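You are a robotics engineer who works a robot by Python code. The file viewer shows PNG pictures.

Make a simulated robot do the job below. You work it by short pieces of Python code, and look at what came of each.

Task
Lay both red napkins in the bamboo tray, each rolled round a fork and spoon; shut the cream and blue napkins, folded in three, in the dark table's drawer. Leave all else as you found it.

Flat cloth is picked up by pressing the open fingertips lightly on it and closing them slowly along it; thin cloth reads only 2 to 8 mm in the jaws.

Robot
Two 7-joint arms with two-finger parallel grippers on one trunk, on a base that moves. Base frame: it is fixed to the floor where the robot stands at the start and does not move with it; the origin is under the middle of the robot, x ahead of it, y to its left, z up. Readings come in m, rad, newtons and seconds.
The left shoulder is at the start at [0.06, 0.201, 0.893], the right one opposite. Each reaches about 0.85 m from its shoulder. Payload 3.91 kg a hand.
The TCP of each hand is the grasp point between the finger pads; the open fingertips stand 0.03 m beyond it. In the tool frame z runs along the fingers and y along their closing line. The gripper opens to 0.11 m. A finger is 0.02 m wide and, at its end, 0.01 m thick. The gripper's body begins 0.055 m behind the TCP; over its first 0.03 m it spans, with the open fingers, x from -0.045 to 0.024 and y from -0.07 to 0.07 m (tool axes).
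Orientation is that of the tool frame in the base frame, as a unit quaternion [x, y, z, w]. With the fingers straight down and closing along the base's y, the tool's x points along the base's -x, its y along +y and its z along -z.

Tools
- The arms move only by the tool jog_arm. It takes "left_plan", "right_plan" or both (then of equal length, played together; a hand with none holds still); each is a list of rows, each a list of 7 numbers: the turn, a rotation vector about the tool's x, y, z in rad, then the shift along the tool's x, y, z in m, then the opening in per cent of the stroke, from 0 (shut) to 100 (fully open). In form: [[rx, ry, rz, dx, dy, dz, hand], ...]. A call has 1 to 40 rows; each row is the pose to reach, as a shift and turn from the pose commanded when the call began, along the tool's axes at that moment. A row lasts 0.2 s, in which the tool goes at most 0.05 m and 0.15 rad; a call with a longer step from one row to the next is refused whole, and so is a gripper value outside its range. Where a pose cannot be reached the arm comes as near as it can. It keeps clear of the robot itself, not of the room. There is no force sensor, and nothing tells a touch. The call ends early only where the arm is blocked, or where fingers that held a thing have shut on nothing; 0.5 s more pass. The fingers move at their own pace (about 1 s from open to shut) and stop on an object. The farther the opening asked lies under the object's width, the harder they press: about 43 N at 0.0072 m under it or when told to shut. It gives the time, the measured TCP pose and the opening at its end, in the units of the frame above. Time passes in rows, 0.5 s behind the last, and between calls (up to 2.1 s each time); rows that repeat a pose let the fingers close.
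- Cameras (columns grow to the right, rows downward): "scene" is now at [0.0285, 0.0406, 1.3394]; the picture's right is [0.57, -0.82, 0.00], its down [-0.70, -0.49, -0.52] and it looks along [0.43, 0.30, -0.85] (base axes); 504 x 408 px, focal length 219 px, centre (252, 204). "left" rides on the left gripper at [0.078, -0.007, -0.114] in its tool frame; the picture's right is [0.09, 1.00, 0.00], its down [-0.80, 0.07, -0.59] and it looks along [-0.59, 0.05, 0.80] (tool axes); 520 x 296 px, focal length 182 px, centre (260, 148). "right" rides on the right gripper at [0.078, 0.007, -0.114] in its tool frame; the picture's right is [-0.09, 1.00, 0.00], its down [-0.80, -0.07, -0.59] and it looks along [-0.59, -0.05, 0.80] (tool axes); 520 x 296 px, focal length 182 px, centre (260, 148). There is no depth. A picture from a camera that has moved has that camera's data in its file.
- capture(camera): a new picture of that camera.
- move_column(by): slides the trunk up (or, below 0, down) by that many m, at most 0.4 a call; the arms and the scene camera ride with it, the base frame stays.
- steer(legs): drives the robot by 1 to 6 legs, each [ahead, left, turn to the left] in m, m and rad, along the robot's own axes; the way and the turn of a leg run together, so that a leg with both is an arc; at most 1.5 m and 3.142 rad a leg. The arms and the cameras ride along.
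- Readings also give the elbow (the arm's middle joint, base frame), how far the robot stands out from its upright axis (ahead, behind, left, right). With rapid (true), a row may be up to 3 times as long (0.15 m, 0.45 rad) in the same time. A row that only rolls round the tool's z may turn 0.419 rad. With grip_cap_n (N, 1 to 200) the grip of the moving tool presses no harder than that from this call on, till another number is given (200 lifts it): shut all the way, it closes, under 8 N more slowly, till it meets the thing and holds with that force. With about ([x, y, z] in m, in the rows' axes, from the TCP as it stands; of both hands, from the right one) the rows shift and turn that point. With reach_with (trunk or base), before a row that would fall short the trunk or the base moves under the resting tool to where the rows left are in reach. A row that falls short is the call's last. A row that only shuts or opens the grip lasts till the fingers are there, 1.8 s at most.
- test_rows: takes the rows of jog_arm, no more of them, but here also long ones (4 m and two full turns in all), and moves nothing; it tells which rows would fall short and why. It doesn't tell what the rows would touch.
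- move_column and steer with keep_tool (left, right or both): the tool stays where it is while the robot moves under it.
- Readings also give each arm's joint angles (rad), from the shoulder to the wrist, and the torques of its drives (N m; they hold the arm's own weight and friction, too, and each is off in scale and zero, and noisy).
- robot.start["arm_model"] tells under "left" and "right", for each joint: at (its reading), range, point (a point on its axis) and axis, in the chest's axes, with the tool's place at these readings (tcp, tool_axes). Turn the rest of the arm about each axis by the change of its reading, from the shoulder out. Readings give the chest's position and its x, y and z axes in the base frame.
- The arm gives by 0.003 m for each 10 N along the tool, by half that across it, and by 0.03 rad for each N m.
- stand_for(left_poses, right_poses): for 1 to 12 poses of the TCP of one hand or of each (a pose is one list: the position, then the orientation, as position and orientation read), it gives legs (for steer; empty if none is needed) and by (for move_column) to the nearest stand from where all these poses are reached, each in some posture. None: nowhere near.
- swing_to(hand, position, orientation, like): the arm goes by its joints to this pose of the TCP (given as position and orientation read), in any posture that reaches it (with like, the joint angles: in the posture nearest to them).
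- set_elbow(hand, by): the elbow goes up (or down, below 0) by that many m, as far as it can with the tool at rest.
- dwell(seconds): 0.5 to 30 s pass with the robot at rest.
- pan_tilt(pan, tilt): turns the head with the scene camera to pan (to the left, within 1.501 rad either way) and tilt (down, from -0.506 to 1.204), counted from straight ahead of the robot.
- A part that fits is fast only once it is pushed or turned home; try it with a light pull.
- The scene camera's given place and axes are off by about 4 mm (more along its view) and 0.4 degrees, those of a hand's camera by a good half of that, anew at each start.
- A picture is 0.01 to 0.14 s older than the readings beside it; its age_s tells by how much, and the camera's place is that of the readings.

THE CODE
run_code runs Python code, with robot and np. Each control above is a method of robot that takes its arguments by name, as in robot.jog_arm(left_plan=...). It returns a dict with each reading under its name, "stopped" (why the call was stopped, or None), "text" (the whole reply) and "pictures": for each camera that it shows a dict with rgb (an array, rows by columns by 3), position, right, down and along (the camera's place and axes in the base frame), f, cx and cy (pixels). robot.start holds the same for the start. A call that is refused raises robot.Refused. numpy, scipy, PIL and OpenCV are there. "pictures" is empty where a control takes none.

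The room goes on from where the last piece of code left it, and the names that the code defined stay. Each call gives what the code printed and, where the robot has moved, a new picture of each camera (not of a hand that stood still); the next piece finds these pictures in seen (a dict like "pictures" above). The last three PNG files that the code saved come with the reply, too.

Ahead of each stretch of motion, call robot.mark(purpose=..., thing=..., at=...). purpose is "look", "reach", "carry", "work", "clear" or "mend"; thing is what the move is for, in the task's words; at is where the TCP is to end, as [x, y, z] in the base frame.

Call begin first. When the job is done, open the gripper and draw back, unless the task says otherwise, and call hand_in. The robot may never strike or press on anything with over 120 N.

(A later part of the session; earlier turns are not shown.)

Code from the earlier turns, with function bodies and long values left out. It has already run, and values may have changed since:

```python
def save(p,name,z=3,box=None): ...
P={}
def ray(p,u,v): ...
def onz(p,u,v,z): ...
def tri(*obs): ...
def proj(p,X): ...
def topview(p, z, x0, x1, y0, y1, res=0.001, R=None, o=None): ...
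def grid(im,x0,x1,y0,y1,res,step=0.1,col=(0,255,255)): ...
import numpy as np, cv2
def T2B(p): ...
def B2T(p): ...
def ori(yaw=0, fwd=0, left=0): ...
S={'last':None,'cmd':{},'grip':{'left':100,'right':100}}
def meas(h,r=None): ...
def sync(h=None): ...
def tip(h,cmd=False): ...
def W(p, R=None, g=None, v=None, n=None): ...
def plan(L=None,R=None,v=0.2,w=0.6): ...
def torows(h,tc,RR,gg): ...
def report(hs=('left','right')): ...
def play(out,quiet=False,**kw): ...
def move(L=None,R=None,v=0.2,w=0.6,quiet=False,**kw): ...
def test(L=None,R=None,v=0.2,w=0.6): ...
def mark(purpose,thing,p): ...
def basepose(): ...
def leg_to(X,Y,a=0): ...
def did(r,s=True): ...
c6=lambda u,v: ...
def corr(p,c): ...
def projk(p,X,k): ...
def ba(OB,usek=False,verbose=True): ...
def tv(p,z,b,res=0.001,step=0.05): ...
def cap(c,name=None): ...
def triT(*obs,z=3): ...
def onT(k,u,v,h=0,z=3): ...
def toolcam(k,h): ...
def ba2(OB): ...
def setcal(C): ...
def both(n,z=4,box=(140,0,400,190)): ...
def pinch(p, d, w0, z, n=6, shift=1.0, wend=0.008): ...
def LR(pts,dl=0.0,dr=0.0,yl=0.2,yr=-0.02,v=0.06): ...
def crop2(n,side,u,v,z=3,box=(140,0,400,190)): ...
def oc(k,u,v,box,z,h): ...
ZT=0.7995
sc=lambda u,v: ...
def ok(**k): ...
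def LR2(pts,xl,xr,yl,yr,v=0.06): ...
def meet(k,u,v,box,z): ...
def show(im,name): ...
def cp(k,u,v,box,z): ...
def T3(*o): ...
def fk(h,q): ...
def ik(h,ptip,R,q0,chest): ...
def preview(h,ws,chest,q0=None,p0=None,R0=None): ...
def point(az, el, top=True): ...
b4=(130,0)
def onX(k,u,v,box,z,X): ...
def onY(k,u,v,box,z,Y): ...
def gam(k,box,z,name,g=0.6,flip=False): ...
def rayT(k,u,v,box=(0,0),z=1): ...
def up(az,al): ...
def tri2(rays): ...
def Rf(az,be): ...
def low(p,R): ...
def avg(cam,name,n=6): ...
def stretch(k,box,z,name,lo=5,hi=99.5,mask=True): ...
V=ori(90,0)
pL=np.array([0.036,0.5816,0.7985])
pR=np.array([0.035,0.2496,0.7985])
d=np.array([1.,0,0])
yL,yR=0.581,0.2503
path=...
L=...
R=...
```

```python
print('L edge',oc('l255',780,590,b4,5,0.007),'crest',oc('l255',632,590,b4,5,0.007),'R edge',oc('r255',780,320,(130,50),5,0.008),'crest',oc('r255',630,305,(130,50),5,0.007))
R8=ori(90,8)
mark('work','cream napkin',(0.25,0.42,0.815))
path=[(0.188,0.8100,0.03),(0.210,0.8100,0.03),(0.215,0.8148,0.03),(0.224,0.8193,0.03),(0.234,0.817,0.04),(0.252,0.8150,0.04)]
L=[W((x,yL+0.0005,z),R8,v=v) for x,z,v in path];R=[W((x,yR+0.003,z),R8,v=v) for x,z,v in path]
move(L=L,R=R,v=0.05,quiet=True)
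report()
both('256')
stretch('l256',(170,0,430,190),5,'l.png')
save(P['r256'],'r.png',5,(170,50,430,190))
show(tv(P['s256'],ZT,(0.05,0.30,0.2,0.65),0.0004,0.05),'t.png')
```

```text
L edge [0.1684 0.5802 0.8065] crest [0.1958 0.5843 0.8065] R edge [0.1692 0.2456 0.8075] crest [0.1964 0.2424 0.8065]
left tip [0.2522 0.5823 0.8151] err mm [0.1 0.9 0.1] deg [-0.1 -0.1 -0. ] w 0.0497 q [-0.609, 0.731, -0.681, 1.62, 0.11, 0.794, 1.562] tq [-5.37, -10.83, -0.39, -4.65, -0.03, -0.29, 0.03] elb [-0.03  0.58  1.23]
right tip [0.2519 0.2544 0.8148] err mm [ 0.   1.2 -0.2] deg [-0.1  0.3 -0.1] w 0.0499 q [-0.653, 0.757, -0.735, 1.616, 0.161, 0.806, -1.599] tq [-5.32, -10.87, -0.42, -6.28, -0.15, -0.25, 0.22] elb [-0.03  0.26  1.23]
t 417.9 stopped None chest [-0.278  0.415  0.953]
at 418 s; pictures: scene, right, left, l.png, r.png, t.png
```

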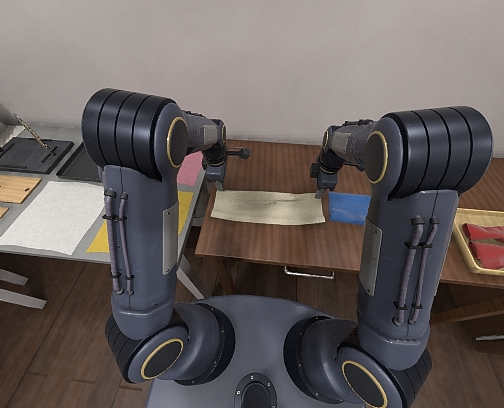

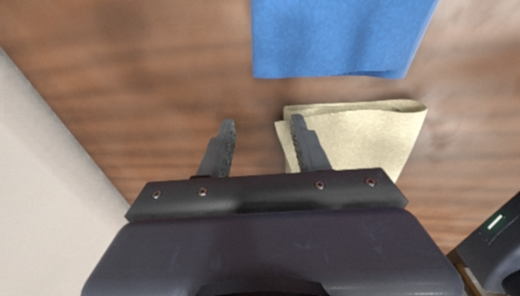

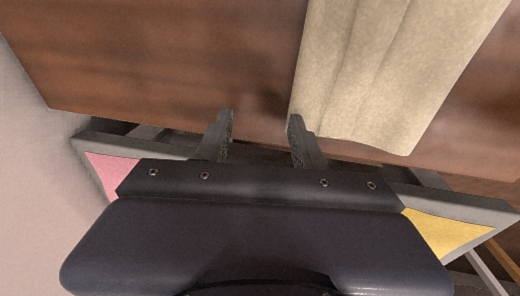

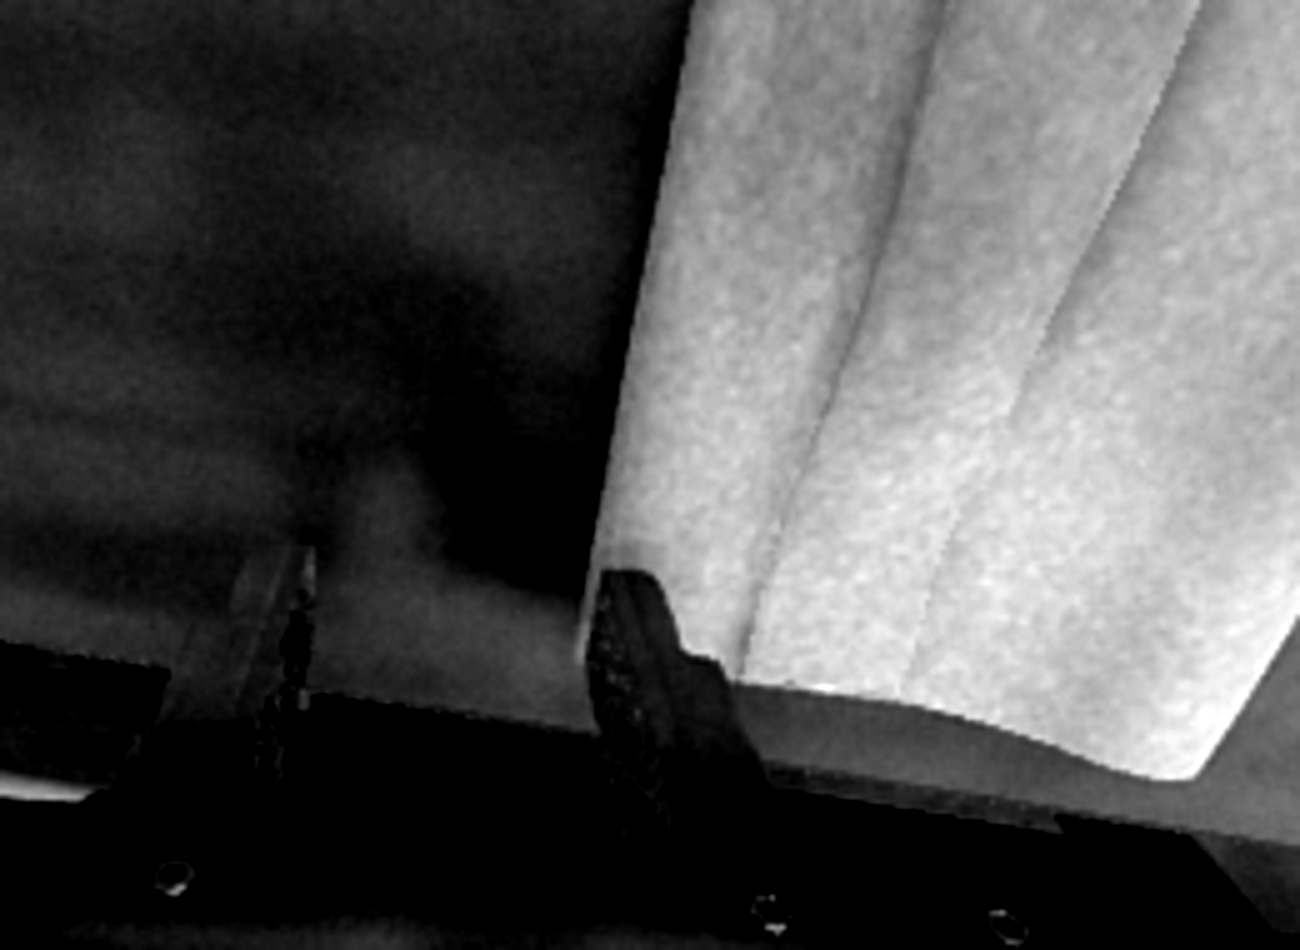

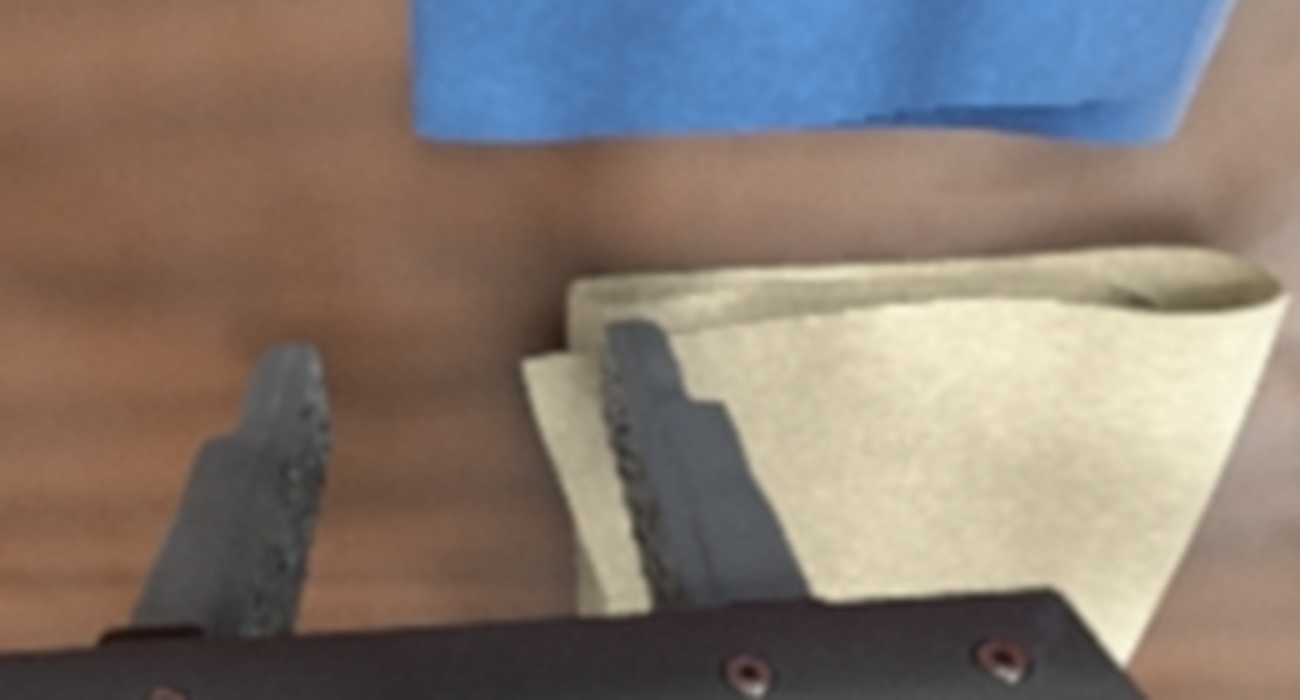

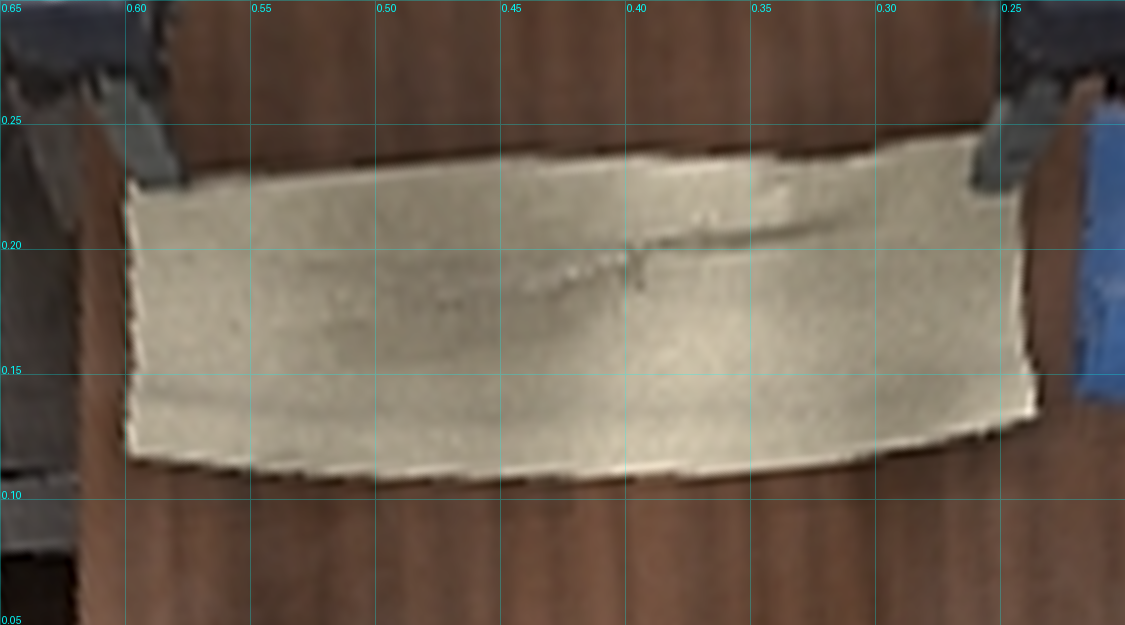

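```python
R=[W((0.238,0.262,0.827),ori(90,5),g=0.035),W((0.205,0.28,0.822),V,g=0.0),W((0.201,0.30,0.8135),V,v=0.06),W((0.195,0.40,0.8135),V,v=0.08),W((0.194,0.46,0.8135),V,v=0.08)]
L=[W((0.245,0.59,0.84),R8),W((0.20,0.65,0.89),R8),W((0.16,0.70,0.92),R8),W((0.12,0.76,0.94),R8),W((0.10,0.79,0.95),R8)]
if ok(L=L,R=R):
    mark('work','cream napkin',(0.194,0.46,0.8135))
    move(L=L,R=R,v=0.15,quiet=True)
report()
both('257')
stretch('r257',(130,0,390,190),5,'r.png')
save(P['l257'],'l.png',2.5)
show(tv(P['s257'],ZT,(0.05,0.30,0.2,0.65),0.0004,0.05),'t.png')
```

```text
17 rows: every row is in reach
left tip [0.0996 0.791  0.9504] err mm [-0.4  1.1  0.4] deg [-0.1 -0.1 -0. ] w 0.0497 q [-0.693, -0.045, -0.941, 1.792, -0.361, 1.166, 1.398] tq [-2.23, 2.08, 2.31, -5.13, 0.07, -0.3, 0.05] elb [-0.23  0.74  1.27]
right tip [0.1949 0.461  0.8135] err mm [ 0.8  1.1 -0. ] deg [-0.1 -0.2 -0.1] w 0.0016 q [-0.949, 0.972, -0.63, 1.438, 0.236, 1.03, -1.194] tq [-3.98, -13.0, -1.17, -7.02, -0.25, 0.16, 0.14] elb [-0.06  0.36  1.21]
t 422.9 stopped None chest [-0.278  0.416  0.952]
at 423 s; pictures: scene, right, left, r.png, l.png, t.png
```

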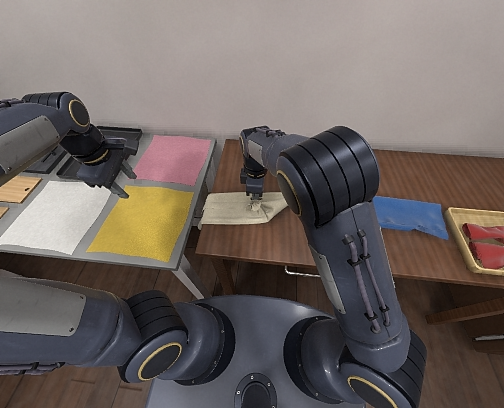

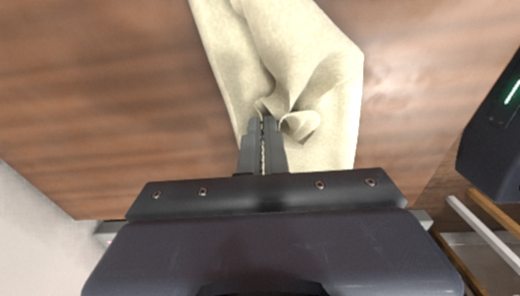

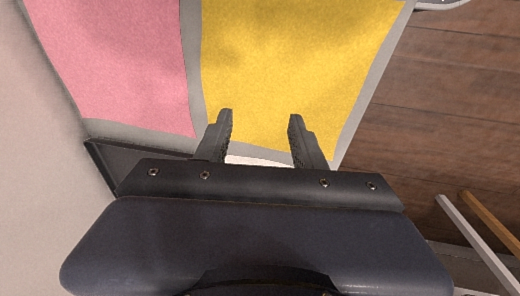

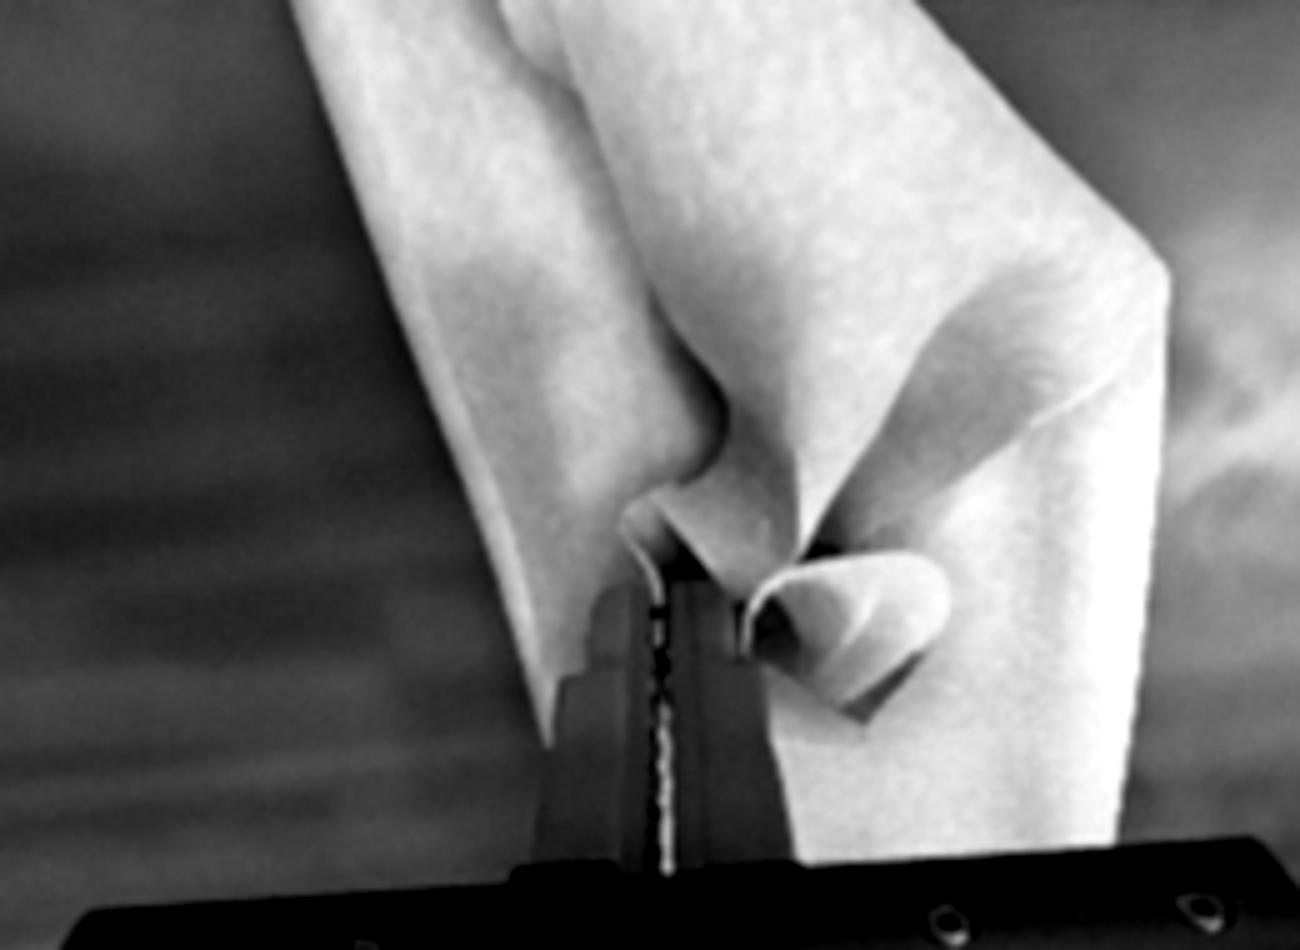

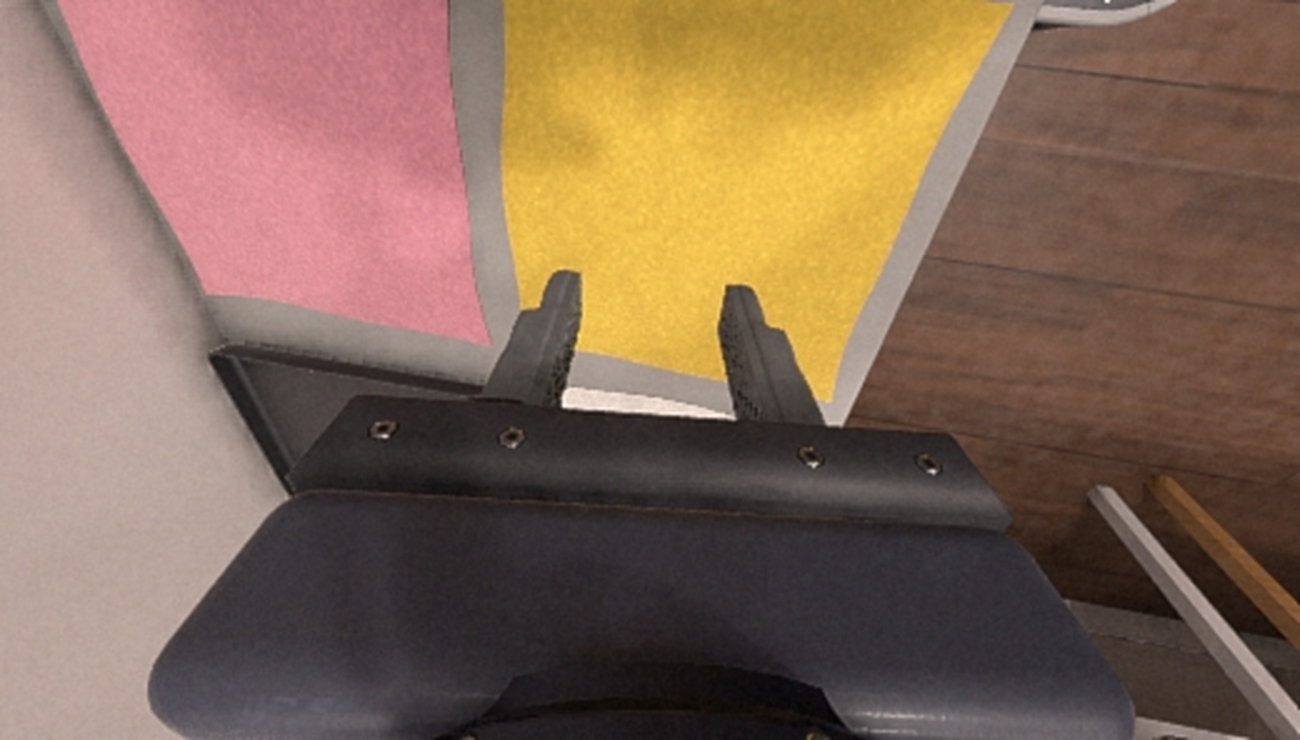

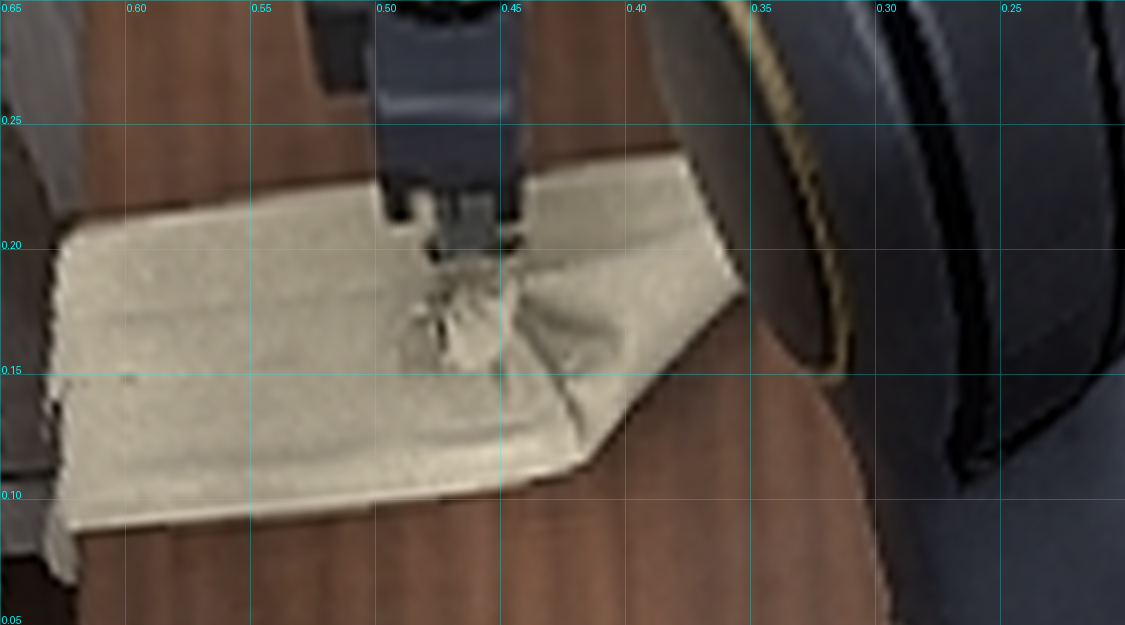

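```python
save(P['s257'],'s.png',9,(180,165,320,245))
save(P['r257'],'r.png',5,(150,0,400,190))
print(S['last']['text'])
```

```text
time_s: 422.9
left_position: [0.273, 0.7695, 0.9801]
left_orientation: [0.813, -0.578, 0.042, -0.057]
left_grip_width: 0.0497
left_joint angles: [-0.693, -0.045, -0.941, 1.792, -0.361, 1.166, 1.398]
left_joint torques: [-2.23, 2.08, 2.31, -5.13, 0.07, -0.3, 0.05]
left_elbow: [-0.02, 0.615, 1.266]
right_position: [0.4754, 0.4905, 0.8435]
right_orientation: [0.815, -0.58, 0.002, -0.001]
right_grip_width: 0.0016
right_joint angles: [-0.949, 0.972, -0.63, 1.438, 0.236, 1.03, -1.194]
right_joint torques: [-3.98, -13.0, -1.17, -7.02, -0.25, 0.16, 0.14]
right_elbow: [0.27, 0.314, 1.209]
left joints allow a turn about the tool's z of: [5.061, -1.571]
right joints allow a turn about the tool's z of: [4.712, -2.443]
trunk travel left (down, up): [-0.396, 0.194]
robot x, y, heading: [0.0456, 0.2922, 0.337]
stands out: [0.53, 0.29, 0.42, 0.3]
chest position: [0.0433, 0.2927, 0.9518]
chest axes: [[0.9436, 0.3311, -0.0015], [-0.3311, 0.9436, -0.0012], [0.001, 0.0016, 1.0]]
head pan, tilt: [0.098, 0.951]
at 423 s; pictures: s.png, r.png
```

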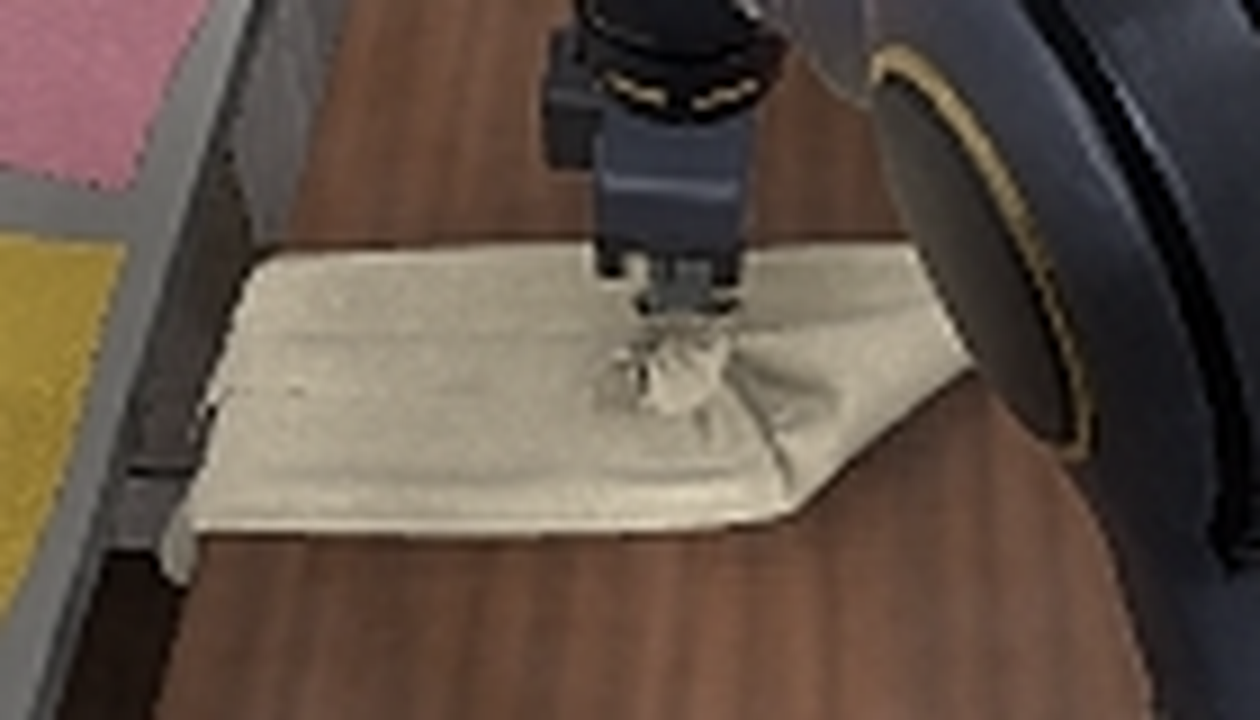

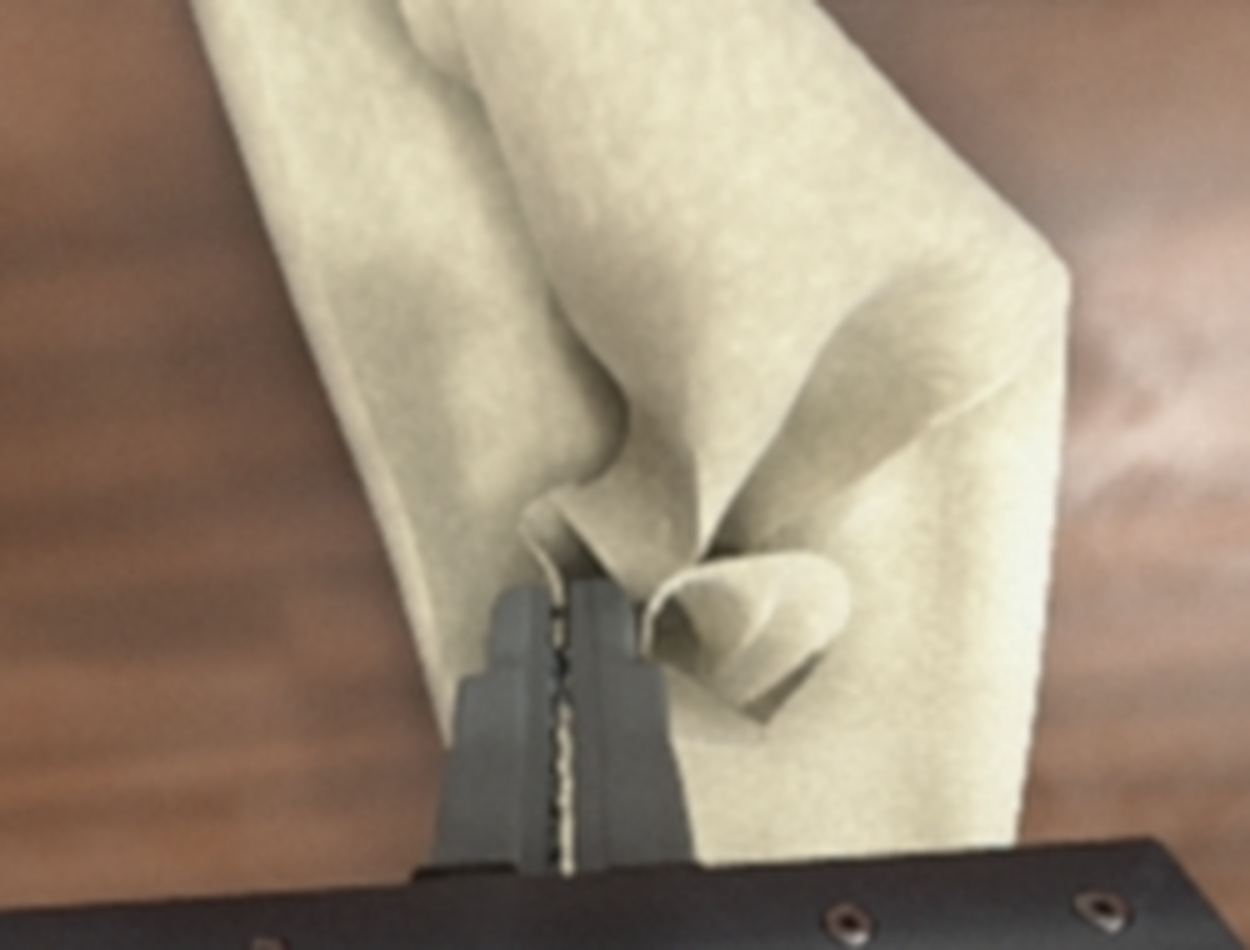

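```python
mark('mend','cream napkin',(0.13,0.30,0.895))
R=[W((0.192,0.44,0.835),V),W((0.175,0.39,0.865),V),W((0.15,0.34,0.885),V),W((0.125,0.30,0.895),V)]
move(R=R,v=0.1,quiet=True)
report(('right',))
both('258')
save(P['r258'],'r.png',3.5,(100,0,460,200))
save(P['s258'],'s.png',7,(180,150,360,265))
show(tv(P['s258'],ZT,(0.0,0.30,0.15,0.68),0.0005,0.05),'t.png')
```

```text
right tip [0.1254 0.3008 0.8951] err mm [0.5 0.9 0.1] deg [-0.1  0.2 -0.1] w 0.0016 q [-1.042, 0.475, -0.846, 1.829, 0.01, 1.073, -1.332] tq [-3.36, -6.04, 0.28, -6.74, -0.22, 0.2, 0.19] elb [-0.14  0.24  1.28]
t 425.7 stopped None chest [-0.278  0.416  0.952]
at 426 s; pictures: scene, right, r.png, s.png, t.png
```

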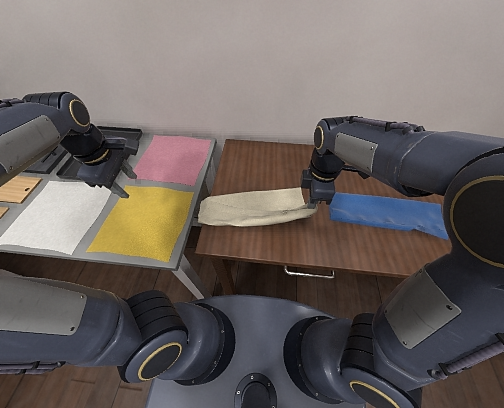

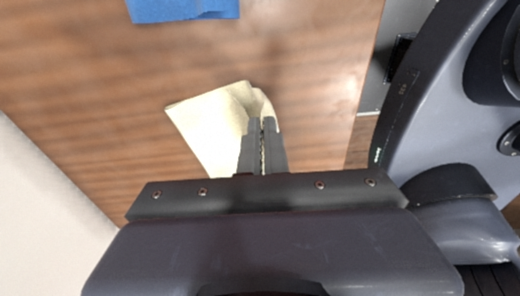

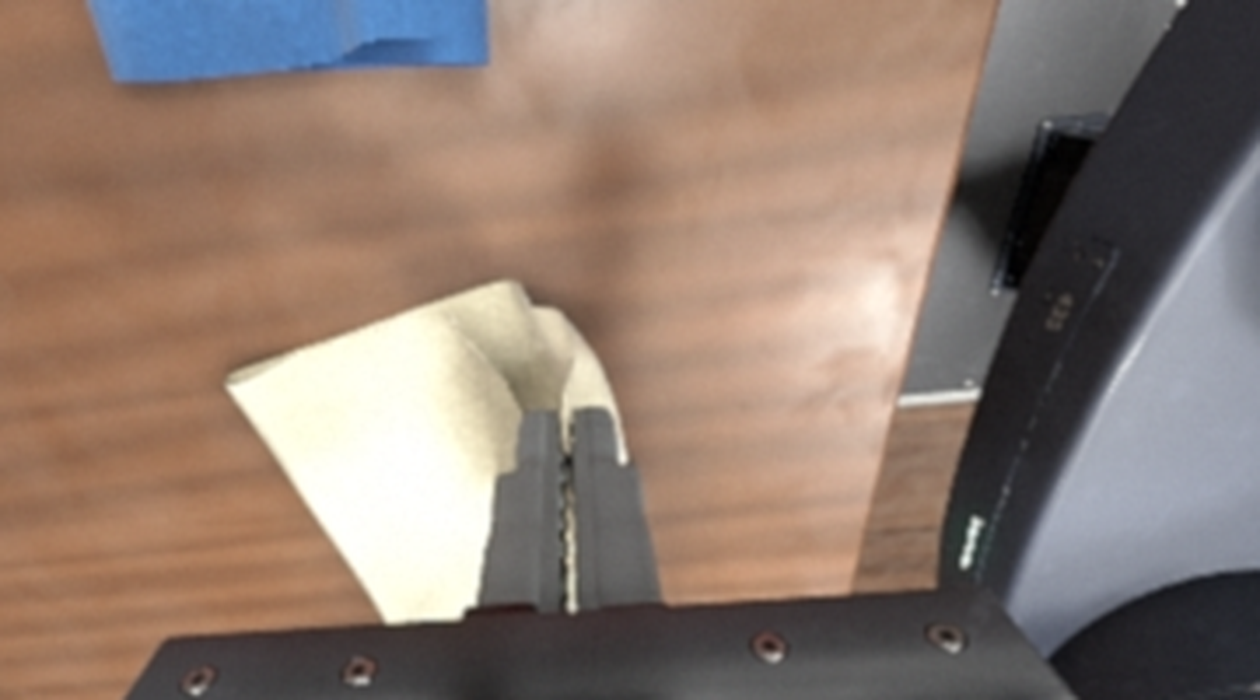

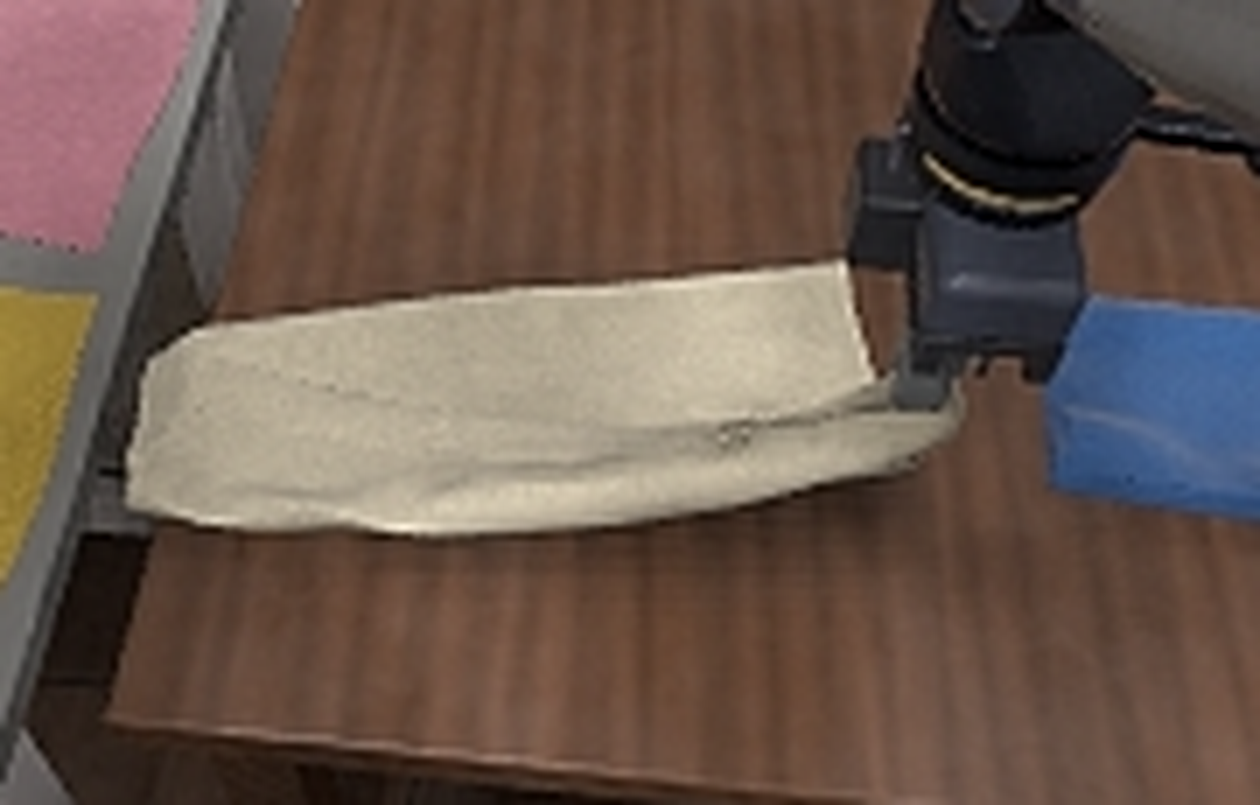

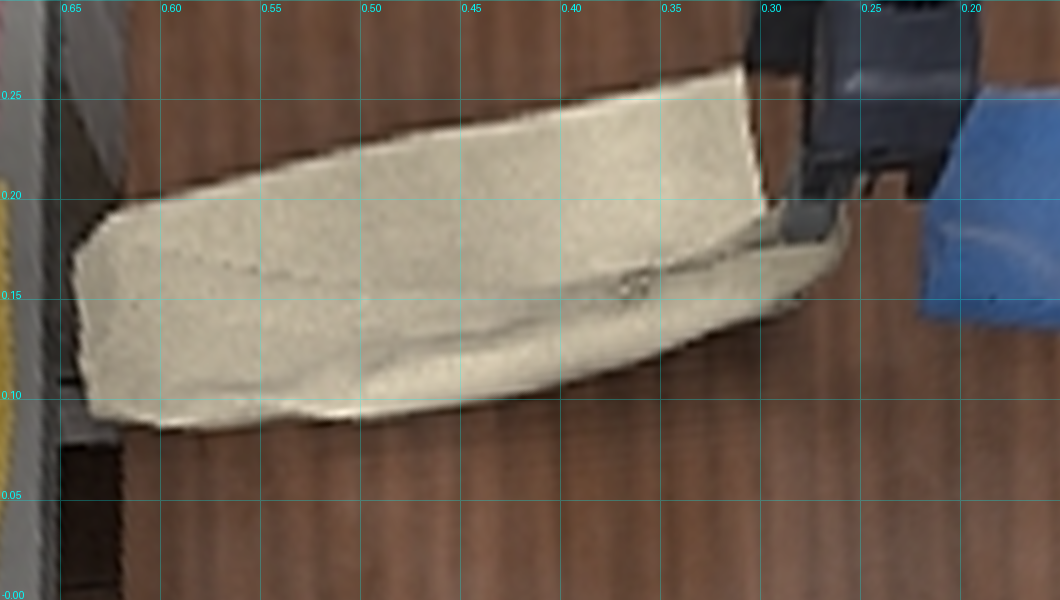

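```python
b=(100,0)
for nm,u,v,h in [('far fold end',228,385,0.004),('far fold',385,620,0.004),('flap1 corner',440,312,0.004),('flap1 edge',520,410,0.004),('peak',515,282,0.01)]:
    print(nm,oc('r258',u,v,b,3.5,h))
stretch('r258',(150,60,310,185),8,'r.png')
save(P['r258'],'r2.png',8,(150,60,310,185))
stretch('s258',(185,175,335,240),9,'s.png')
```

```text
far fold end [0.26   0.3143 0.8035]
far fold [0.2311 0.4482 0.8035]
flap1 corner [0.1706 0.2935 0.8035]
flap1 edge [0.1462 0.3359 0.8035]
peak [0.141  0.2837 0.8095]
at 426 s; pictures: r.png, r2.png, s.png
```

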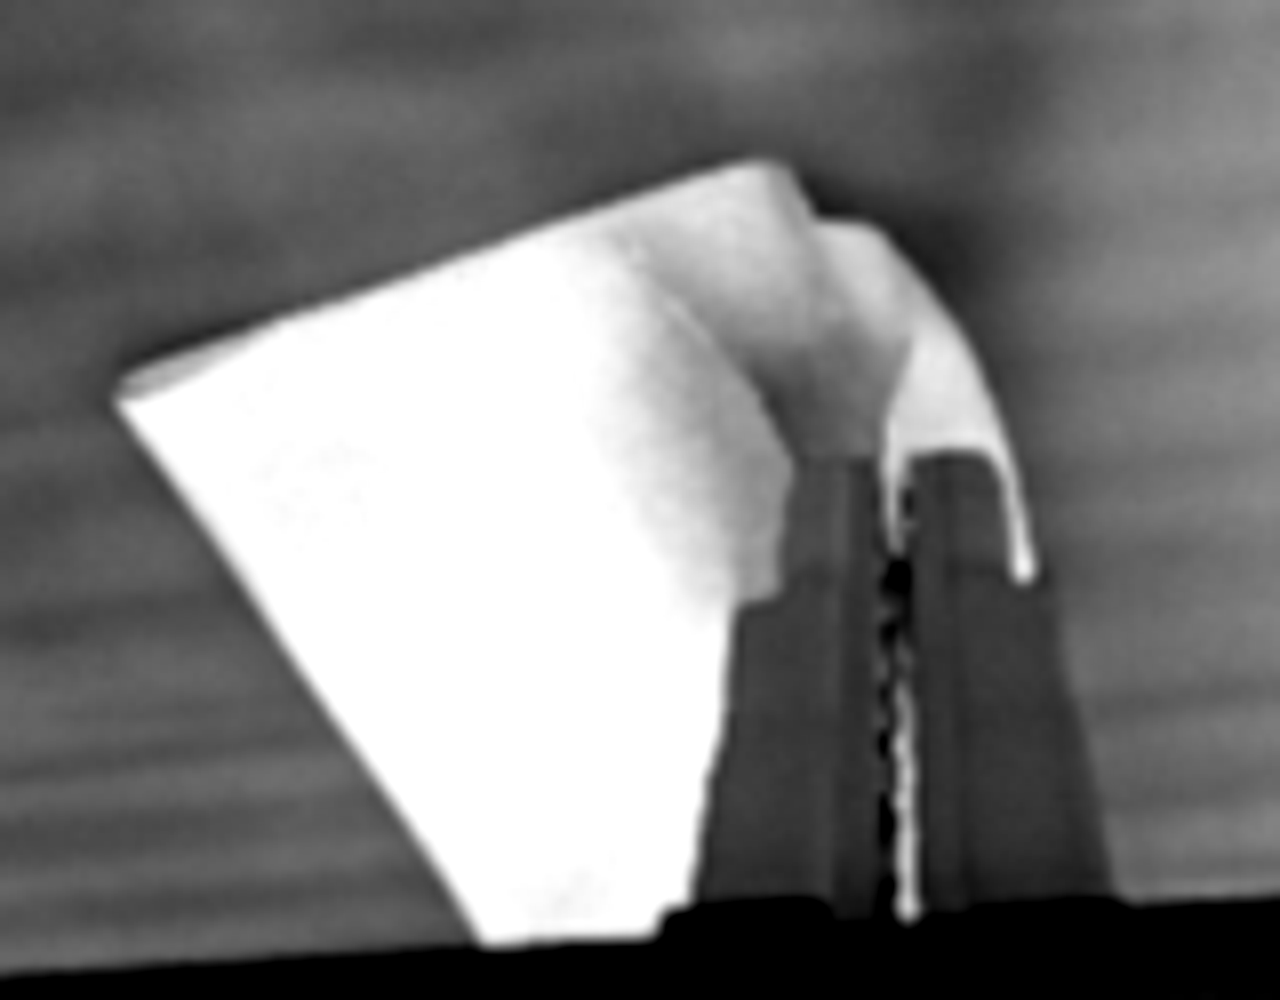

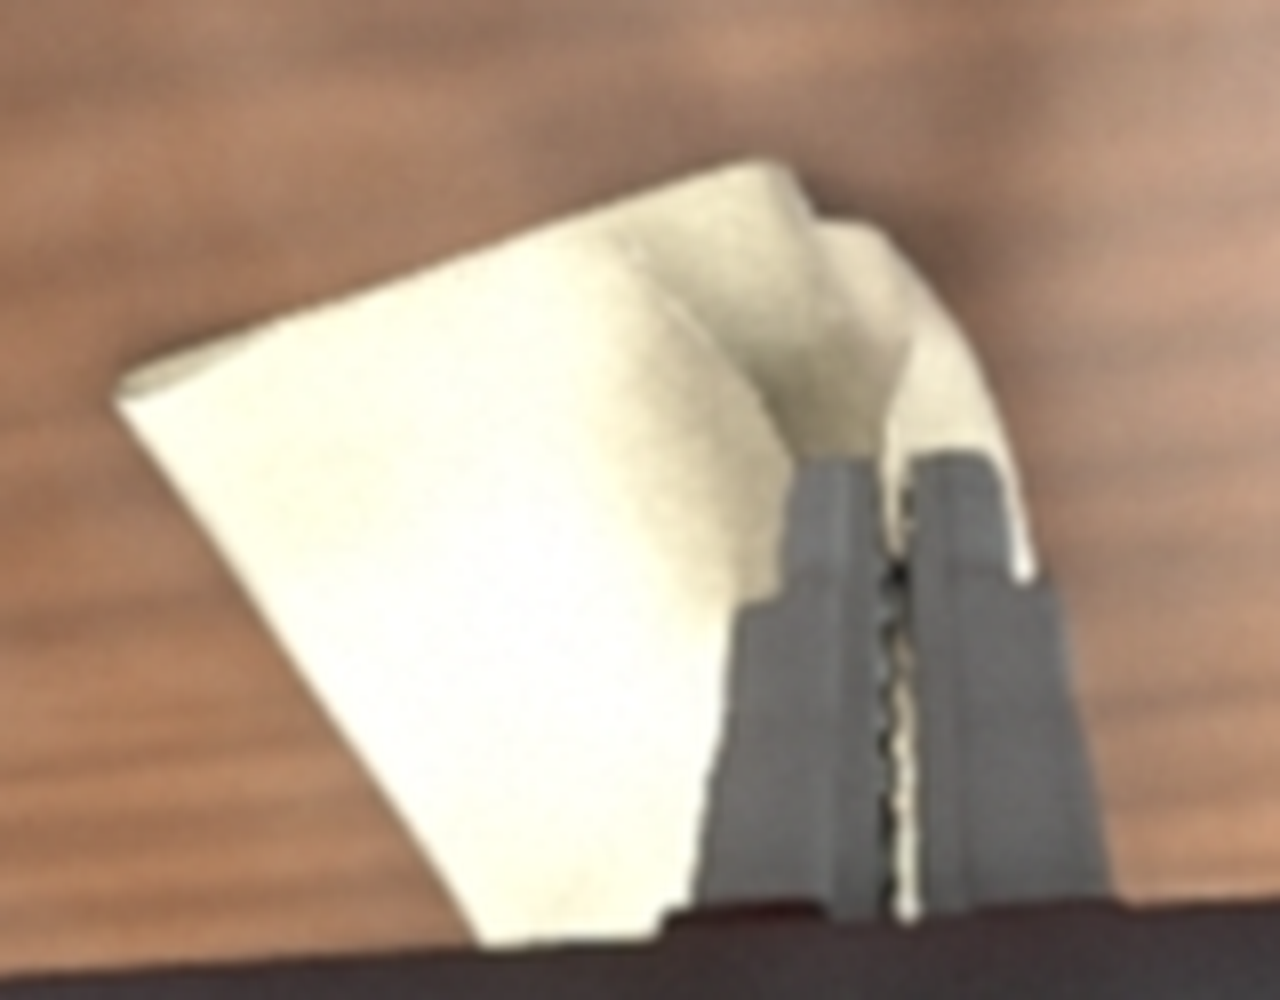

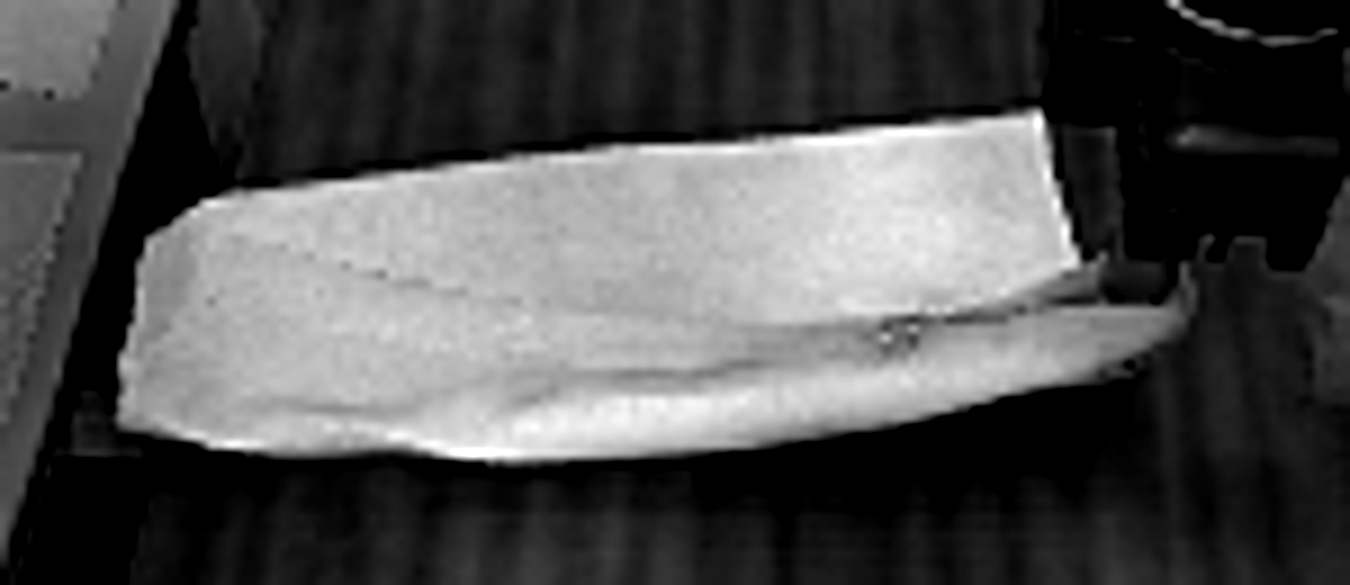

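```python
mark('mend','cream napkin',(0.245,0.30,0.822))
R=[W((0.17,0.308,0.888),ori(90,-7)),W((0.212,0.312,0.862),ori(90,-15)),W((0.238,0.308,0.836),ori(90,-22)),W((0.245,0.297,0.824),ori(90,-25))]
if ok(R=R): move(R=R,v=0.07,quiet=True)
report(('right',))
both('259')
save(P['r259'],'r.png',5,(130,0,390,190))
stretch('s259',(185,170,345,240),8,'s.png')
show(tv(P['s259'],ZT,(0.0,0.30,0.15,0.68),0.0005,0.05),'t.png')
```

```text
7 rows: every row is in reach
right tip [0.2461 0.2975 0.8245] err mm [1.  0.5 0.5] deg [ 0.1 -0.2 -0. ] w 0.0016 q [-0.456, 1.087, -0.63, 0.974, 0.234, 1.656, -1.532] tq [-6.58, -14.99, -0.63, -6.52, -0.23, 0.58, 0.15] elb [0.05 0.28 1.14]
t 428.7 stopped None chest [-0.278  0.416  0.952]
at 429 s; pictures: scene, right, r.png, s.png, t.png
```

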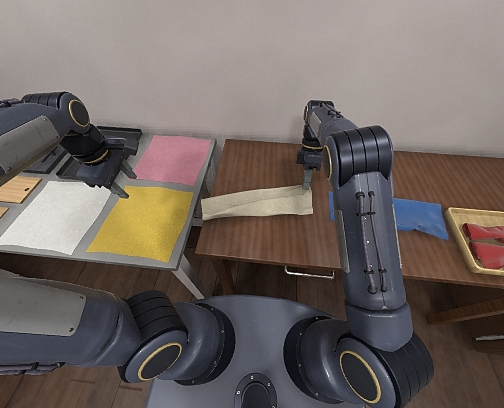

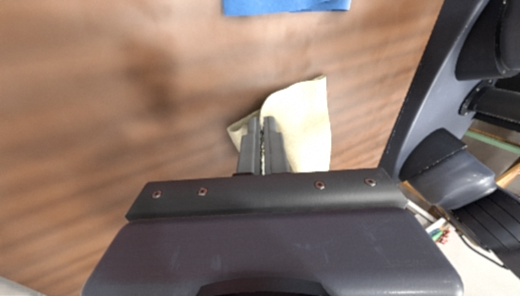

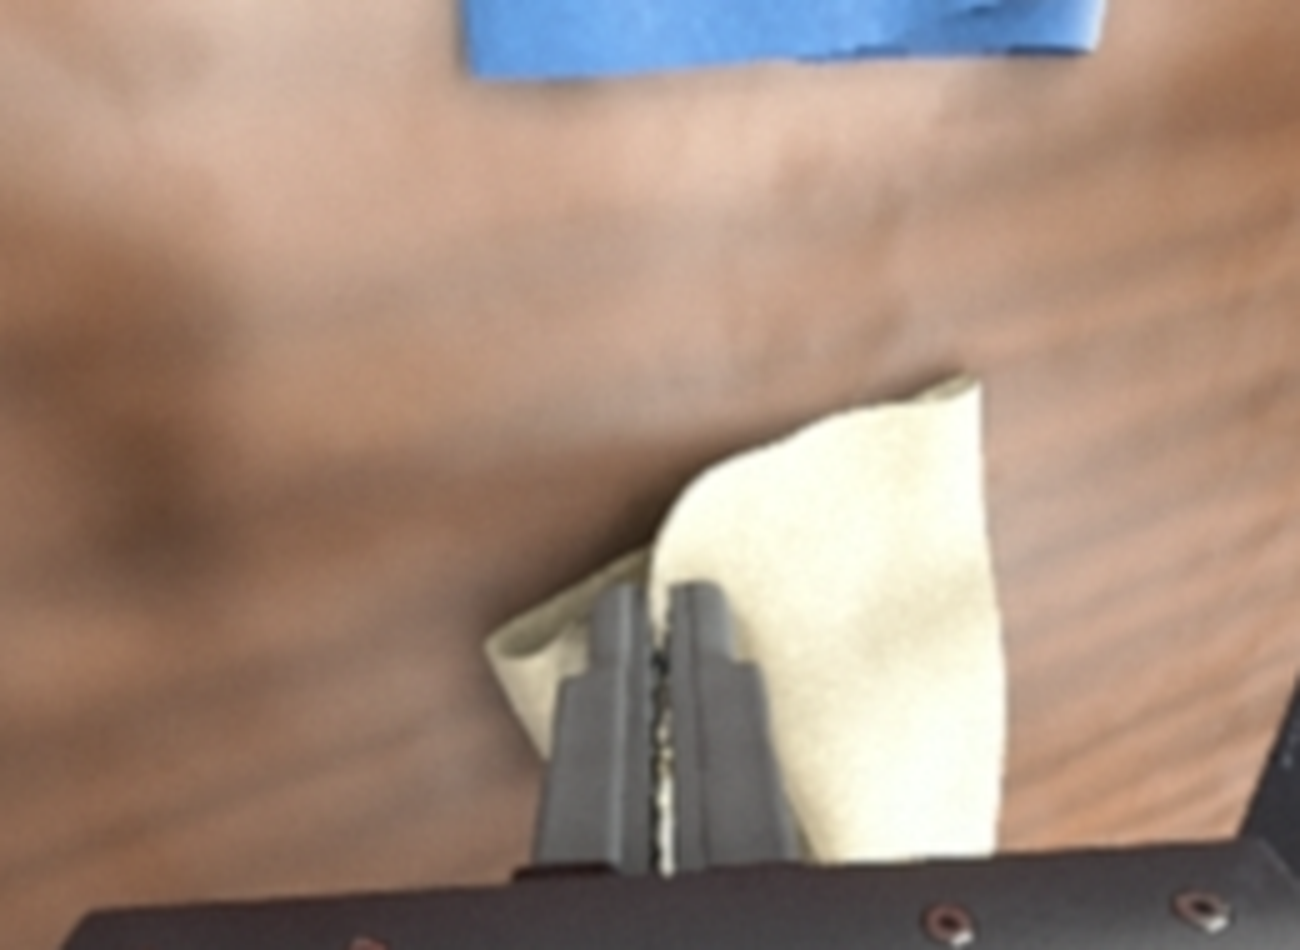

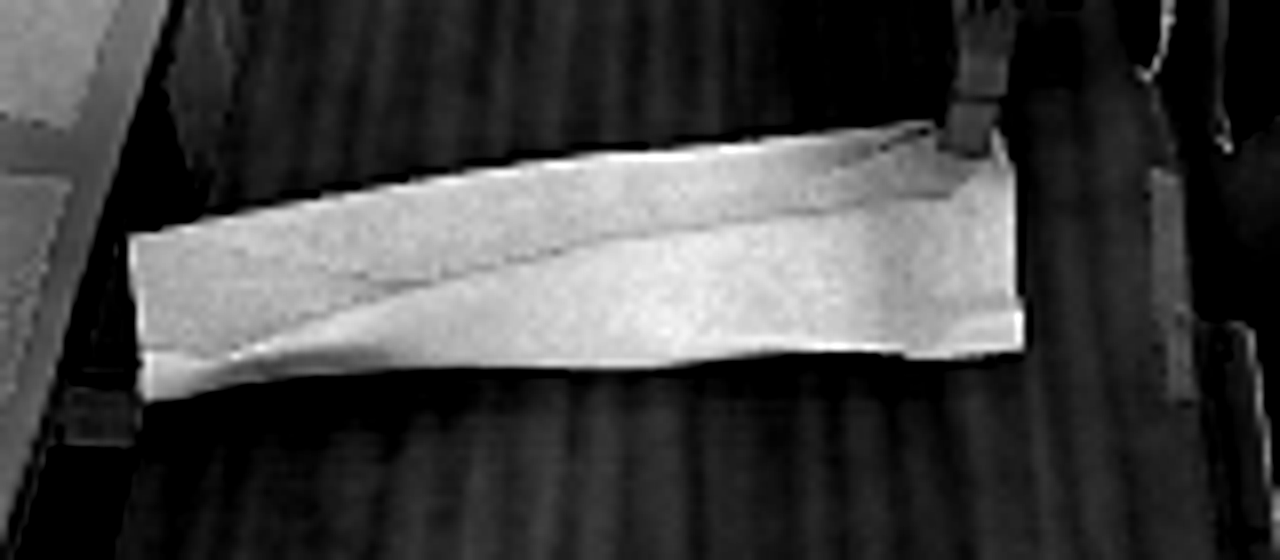

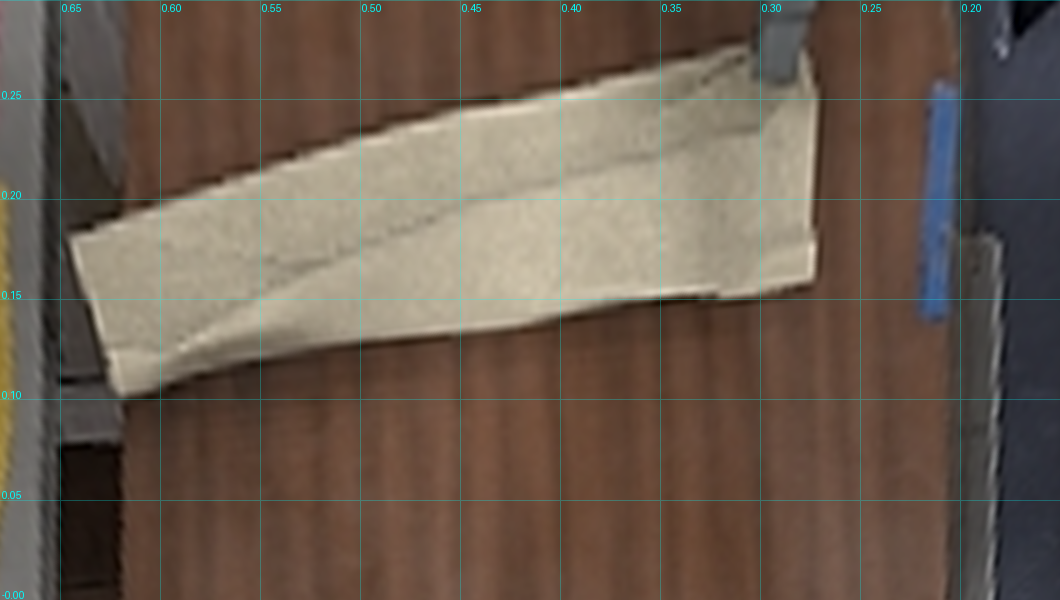

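```python
mark('mend','cream napkin',(0.15,0.61,0.88))
L=[W((0.15,0.61,0.88),V,g=0.044)]
if ok(L=L): move(L=L,v=0.2,quiet=True)
report(('left',))
both('260')
save(P['l260'],'l.png',5,(130,0,390,190))
stretch('l260',(170,0,350,160),7,'l2.png')
stretch('s260',(185,170,345,240),8,'s.png')
```

```text
6 rows: every row is in reach
left tip [0.1501 0.6112 0.8804] err mm [0.1 1.2 0.4] deg [-0.1 -0.1  0. ] w 0.0436 q [-0.792, 0.433, -0.803, 1.806, -0.049, 1.035, 1.628] tq [-3.87, -5.89, 0.23, -4.8, -0.05, -0.08, 0.05] elb [-0.12  0.63  1.27]
t 431.3 stopped None chest [-0.278  0.416  0.952]
at 431 s; pictures: scene, left, l.png, l2.png, s.png
```

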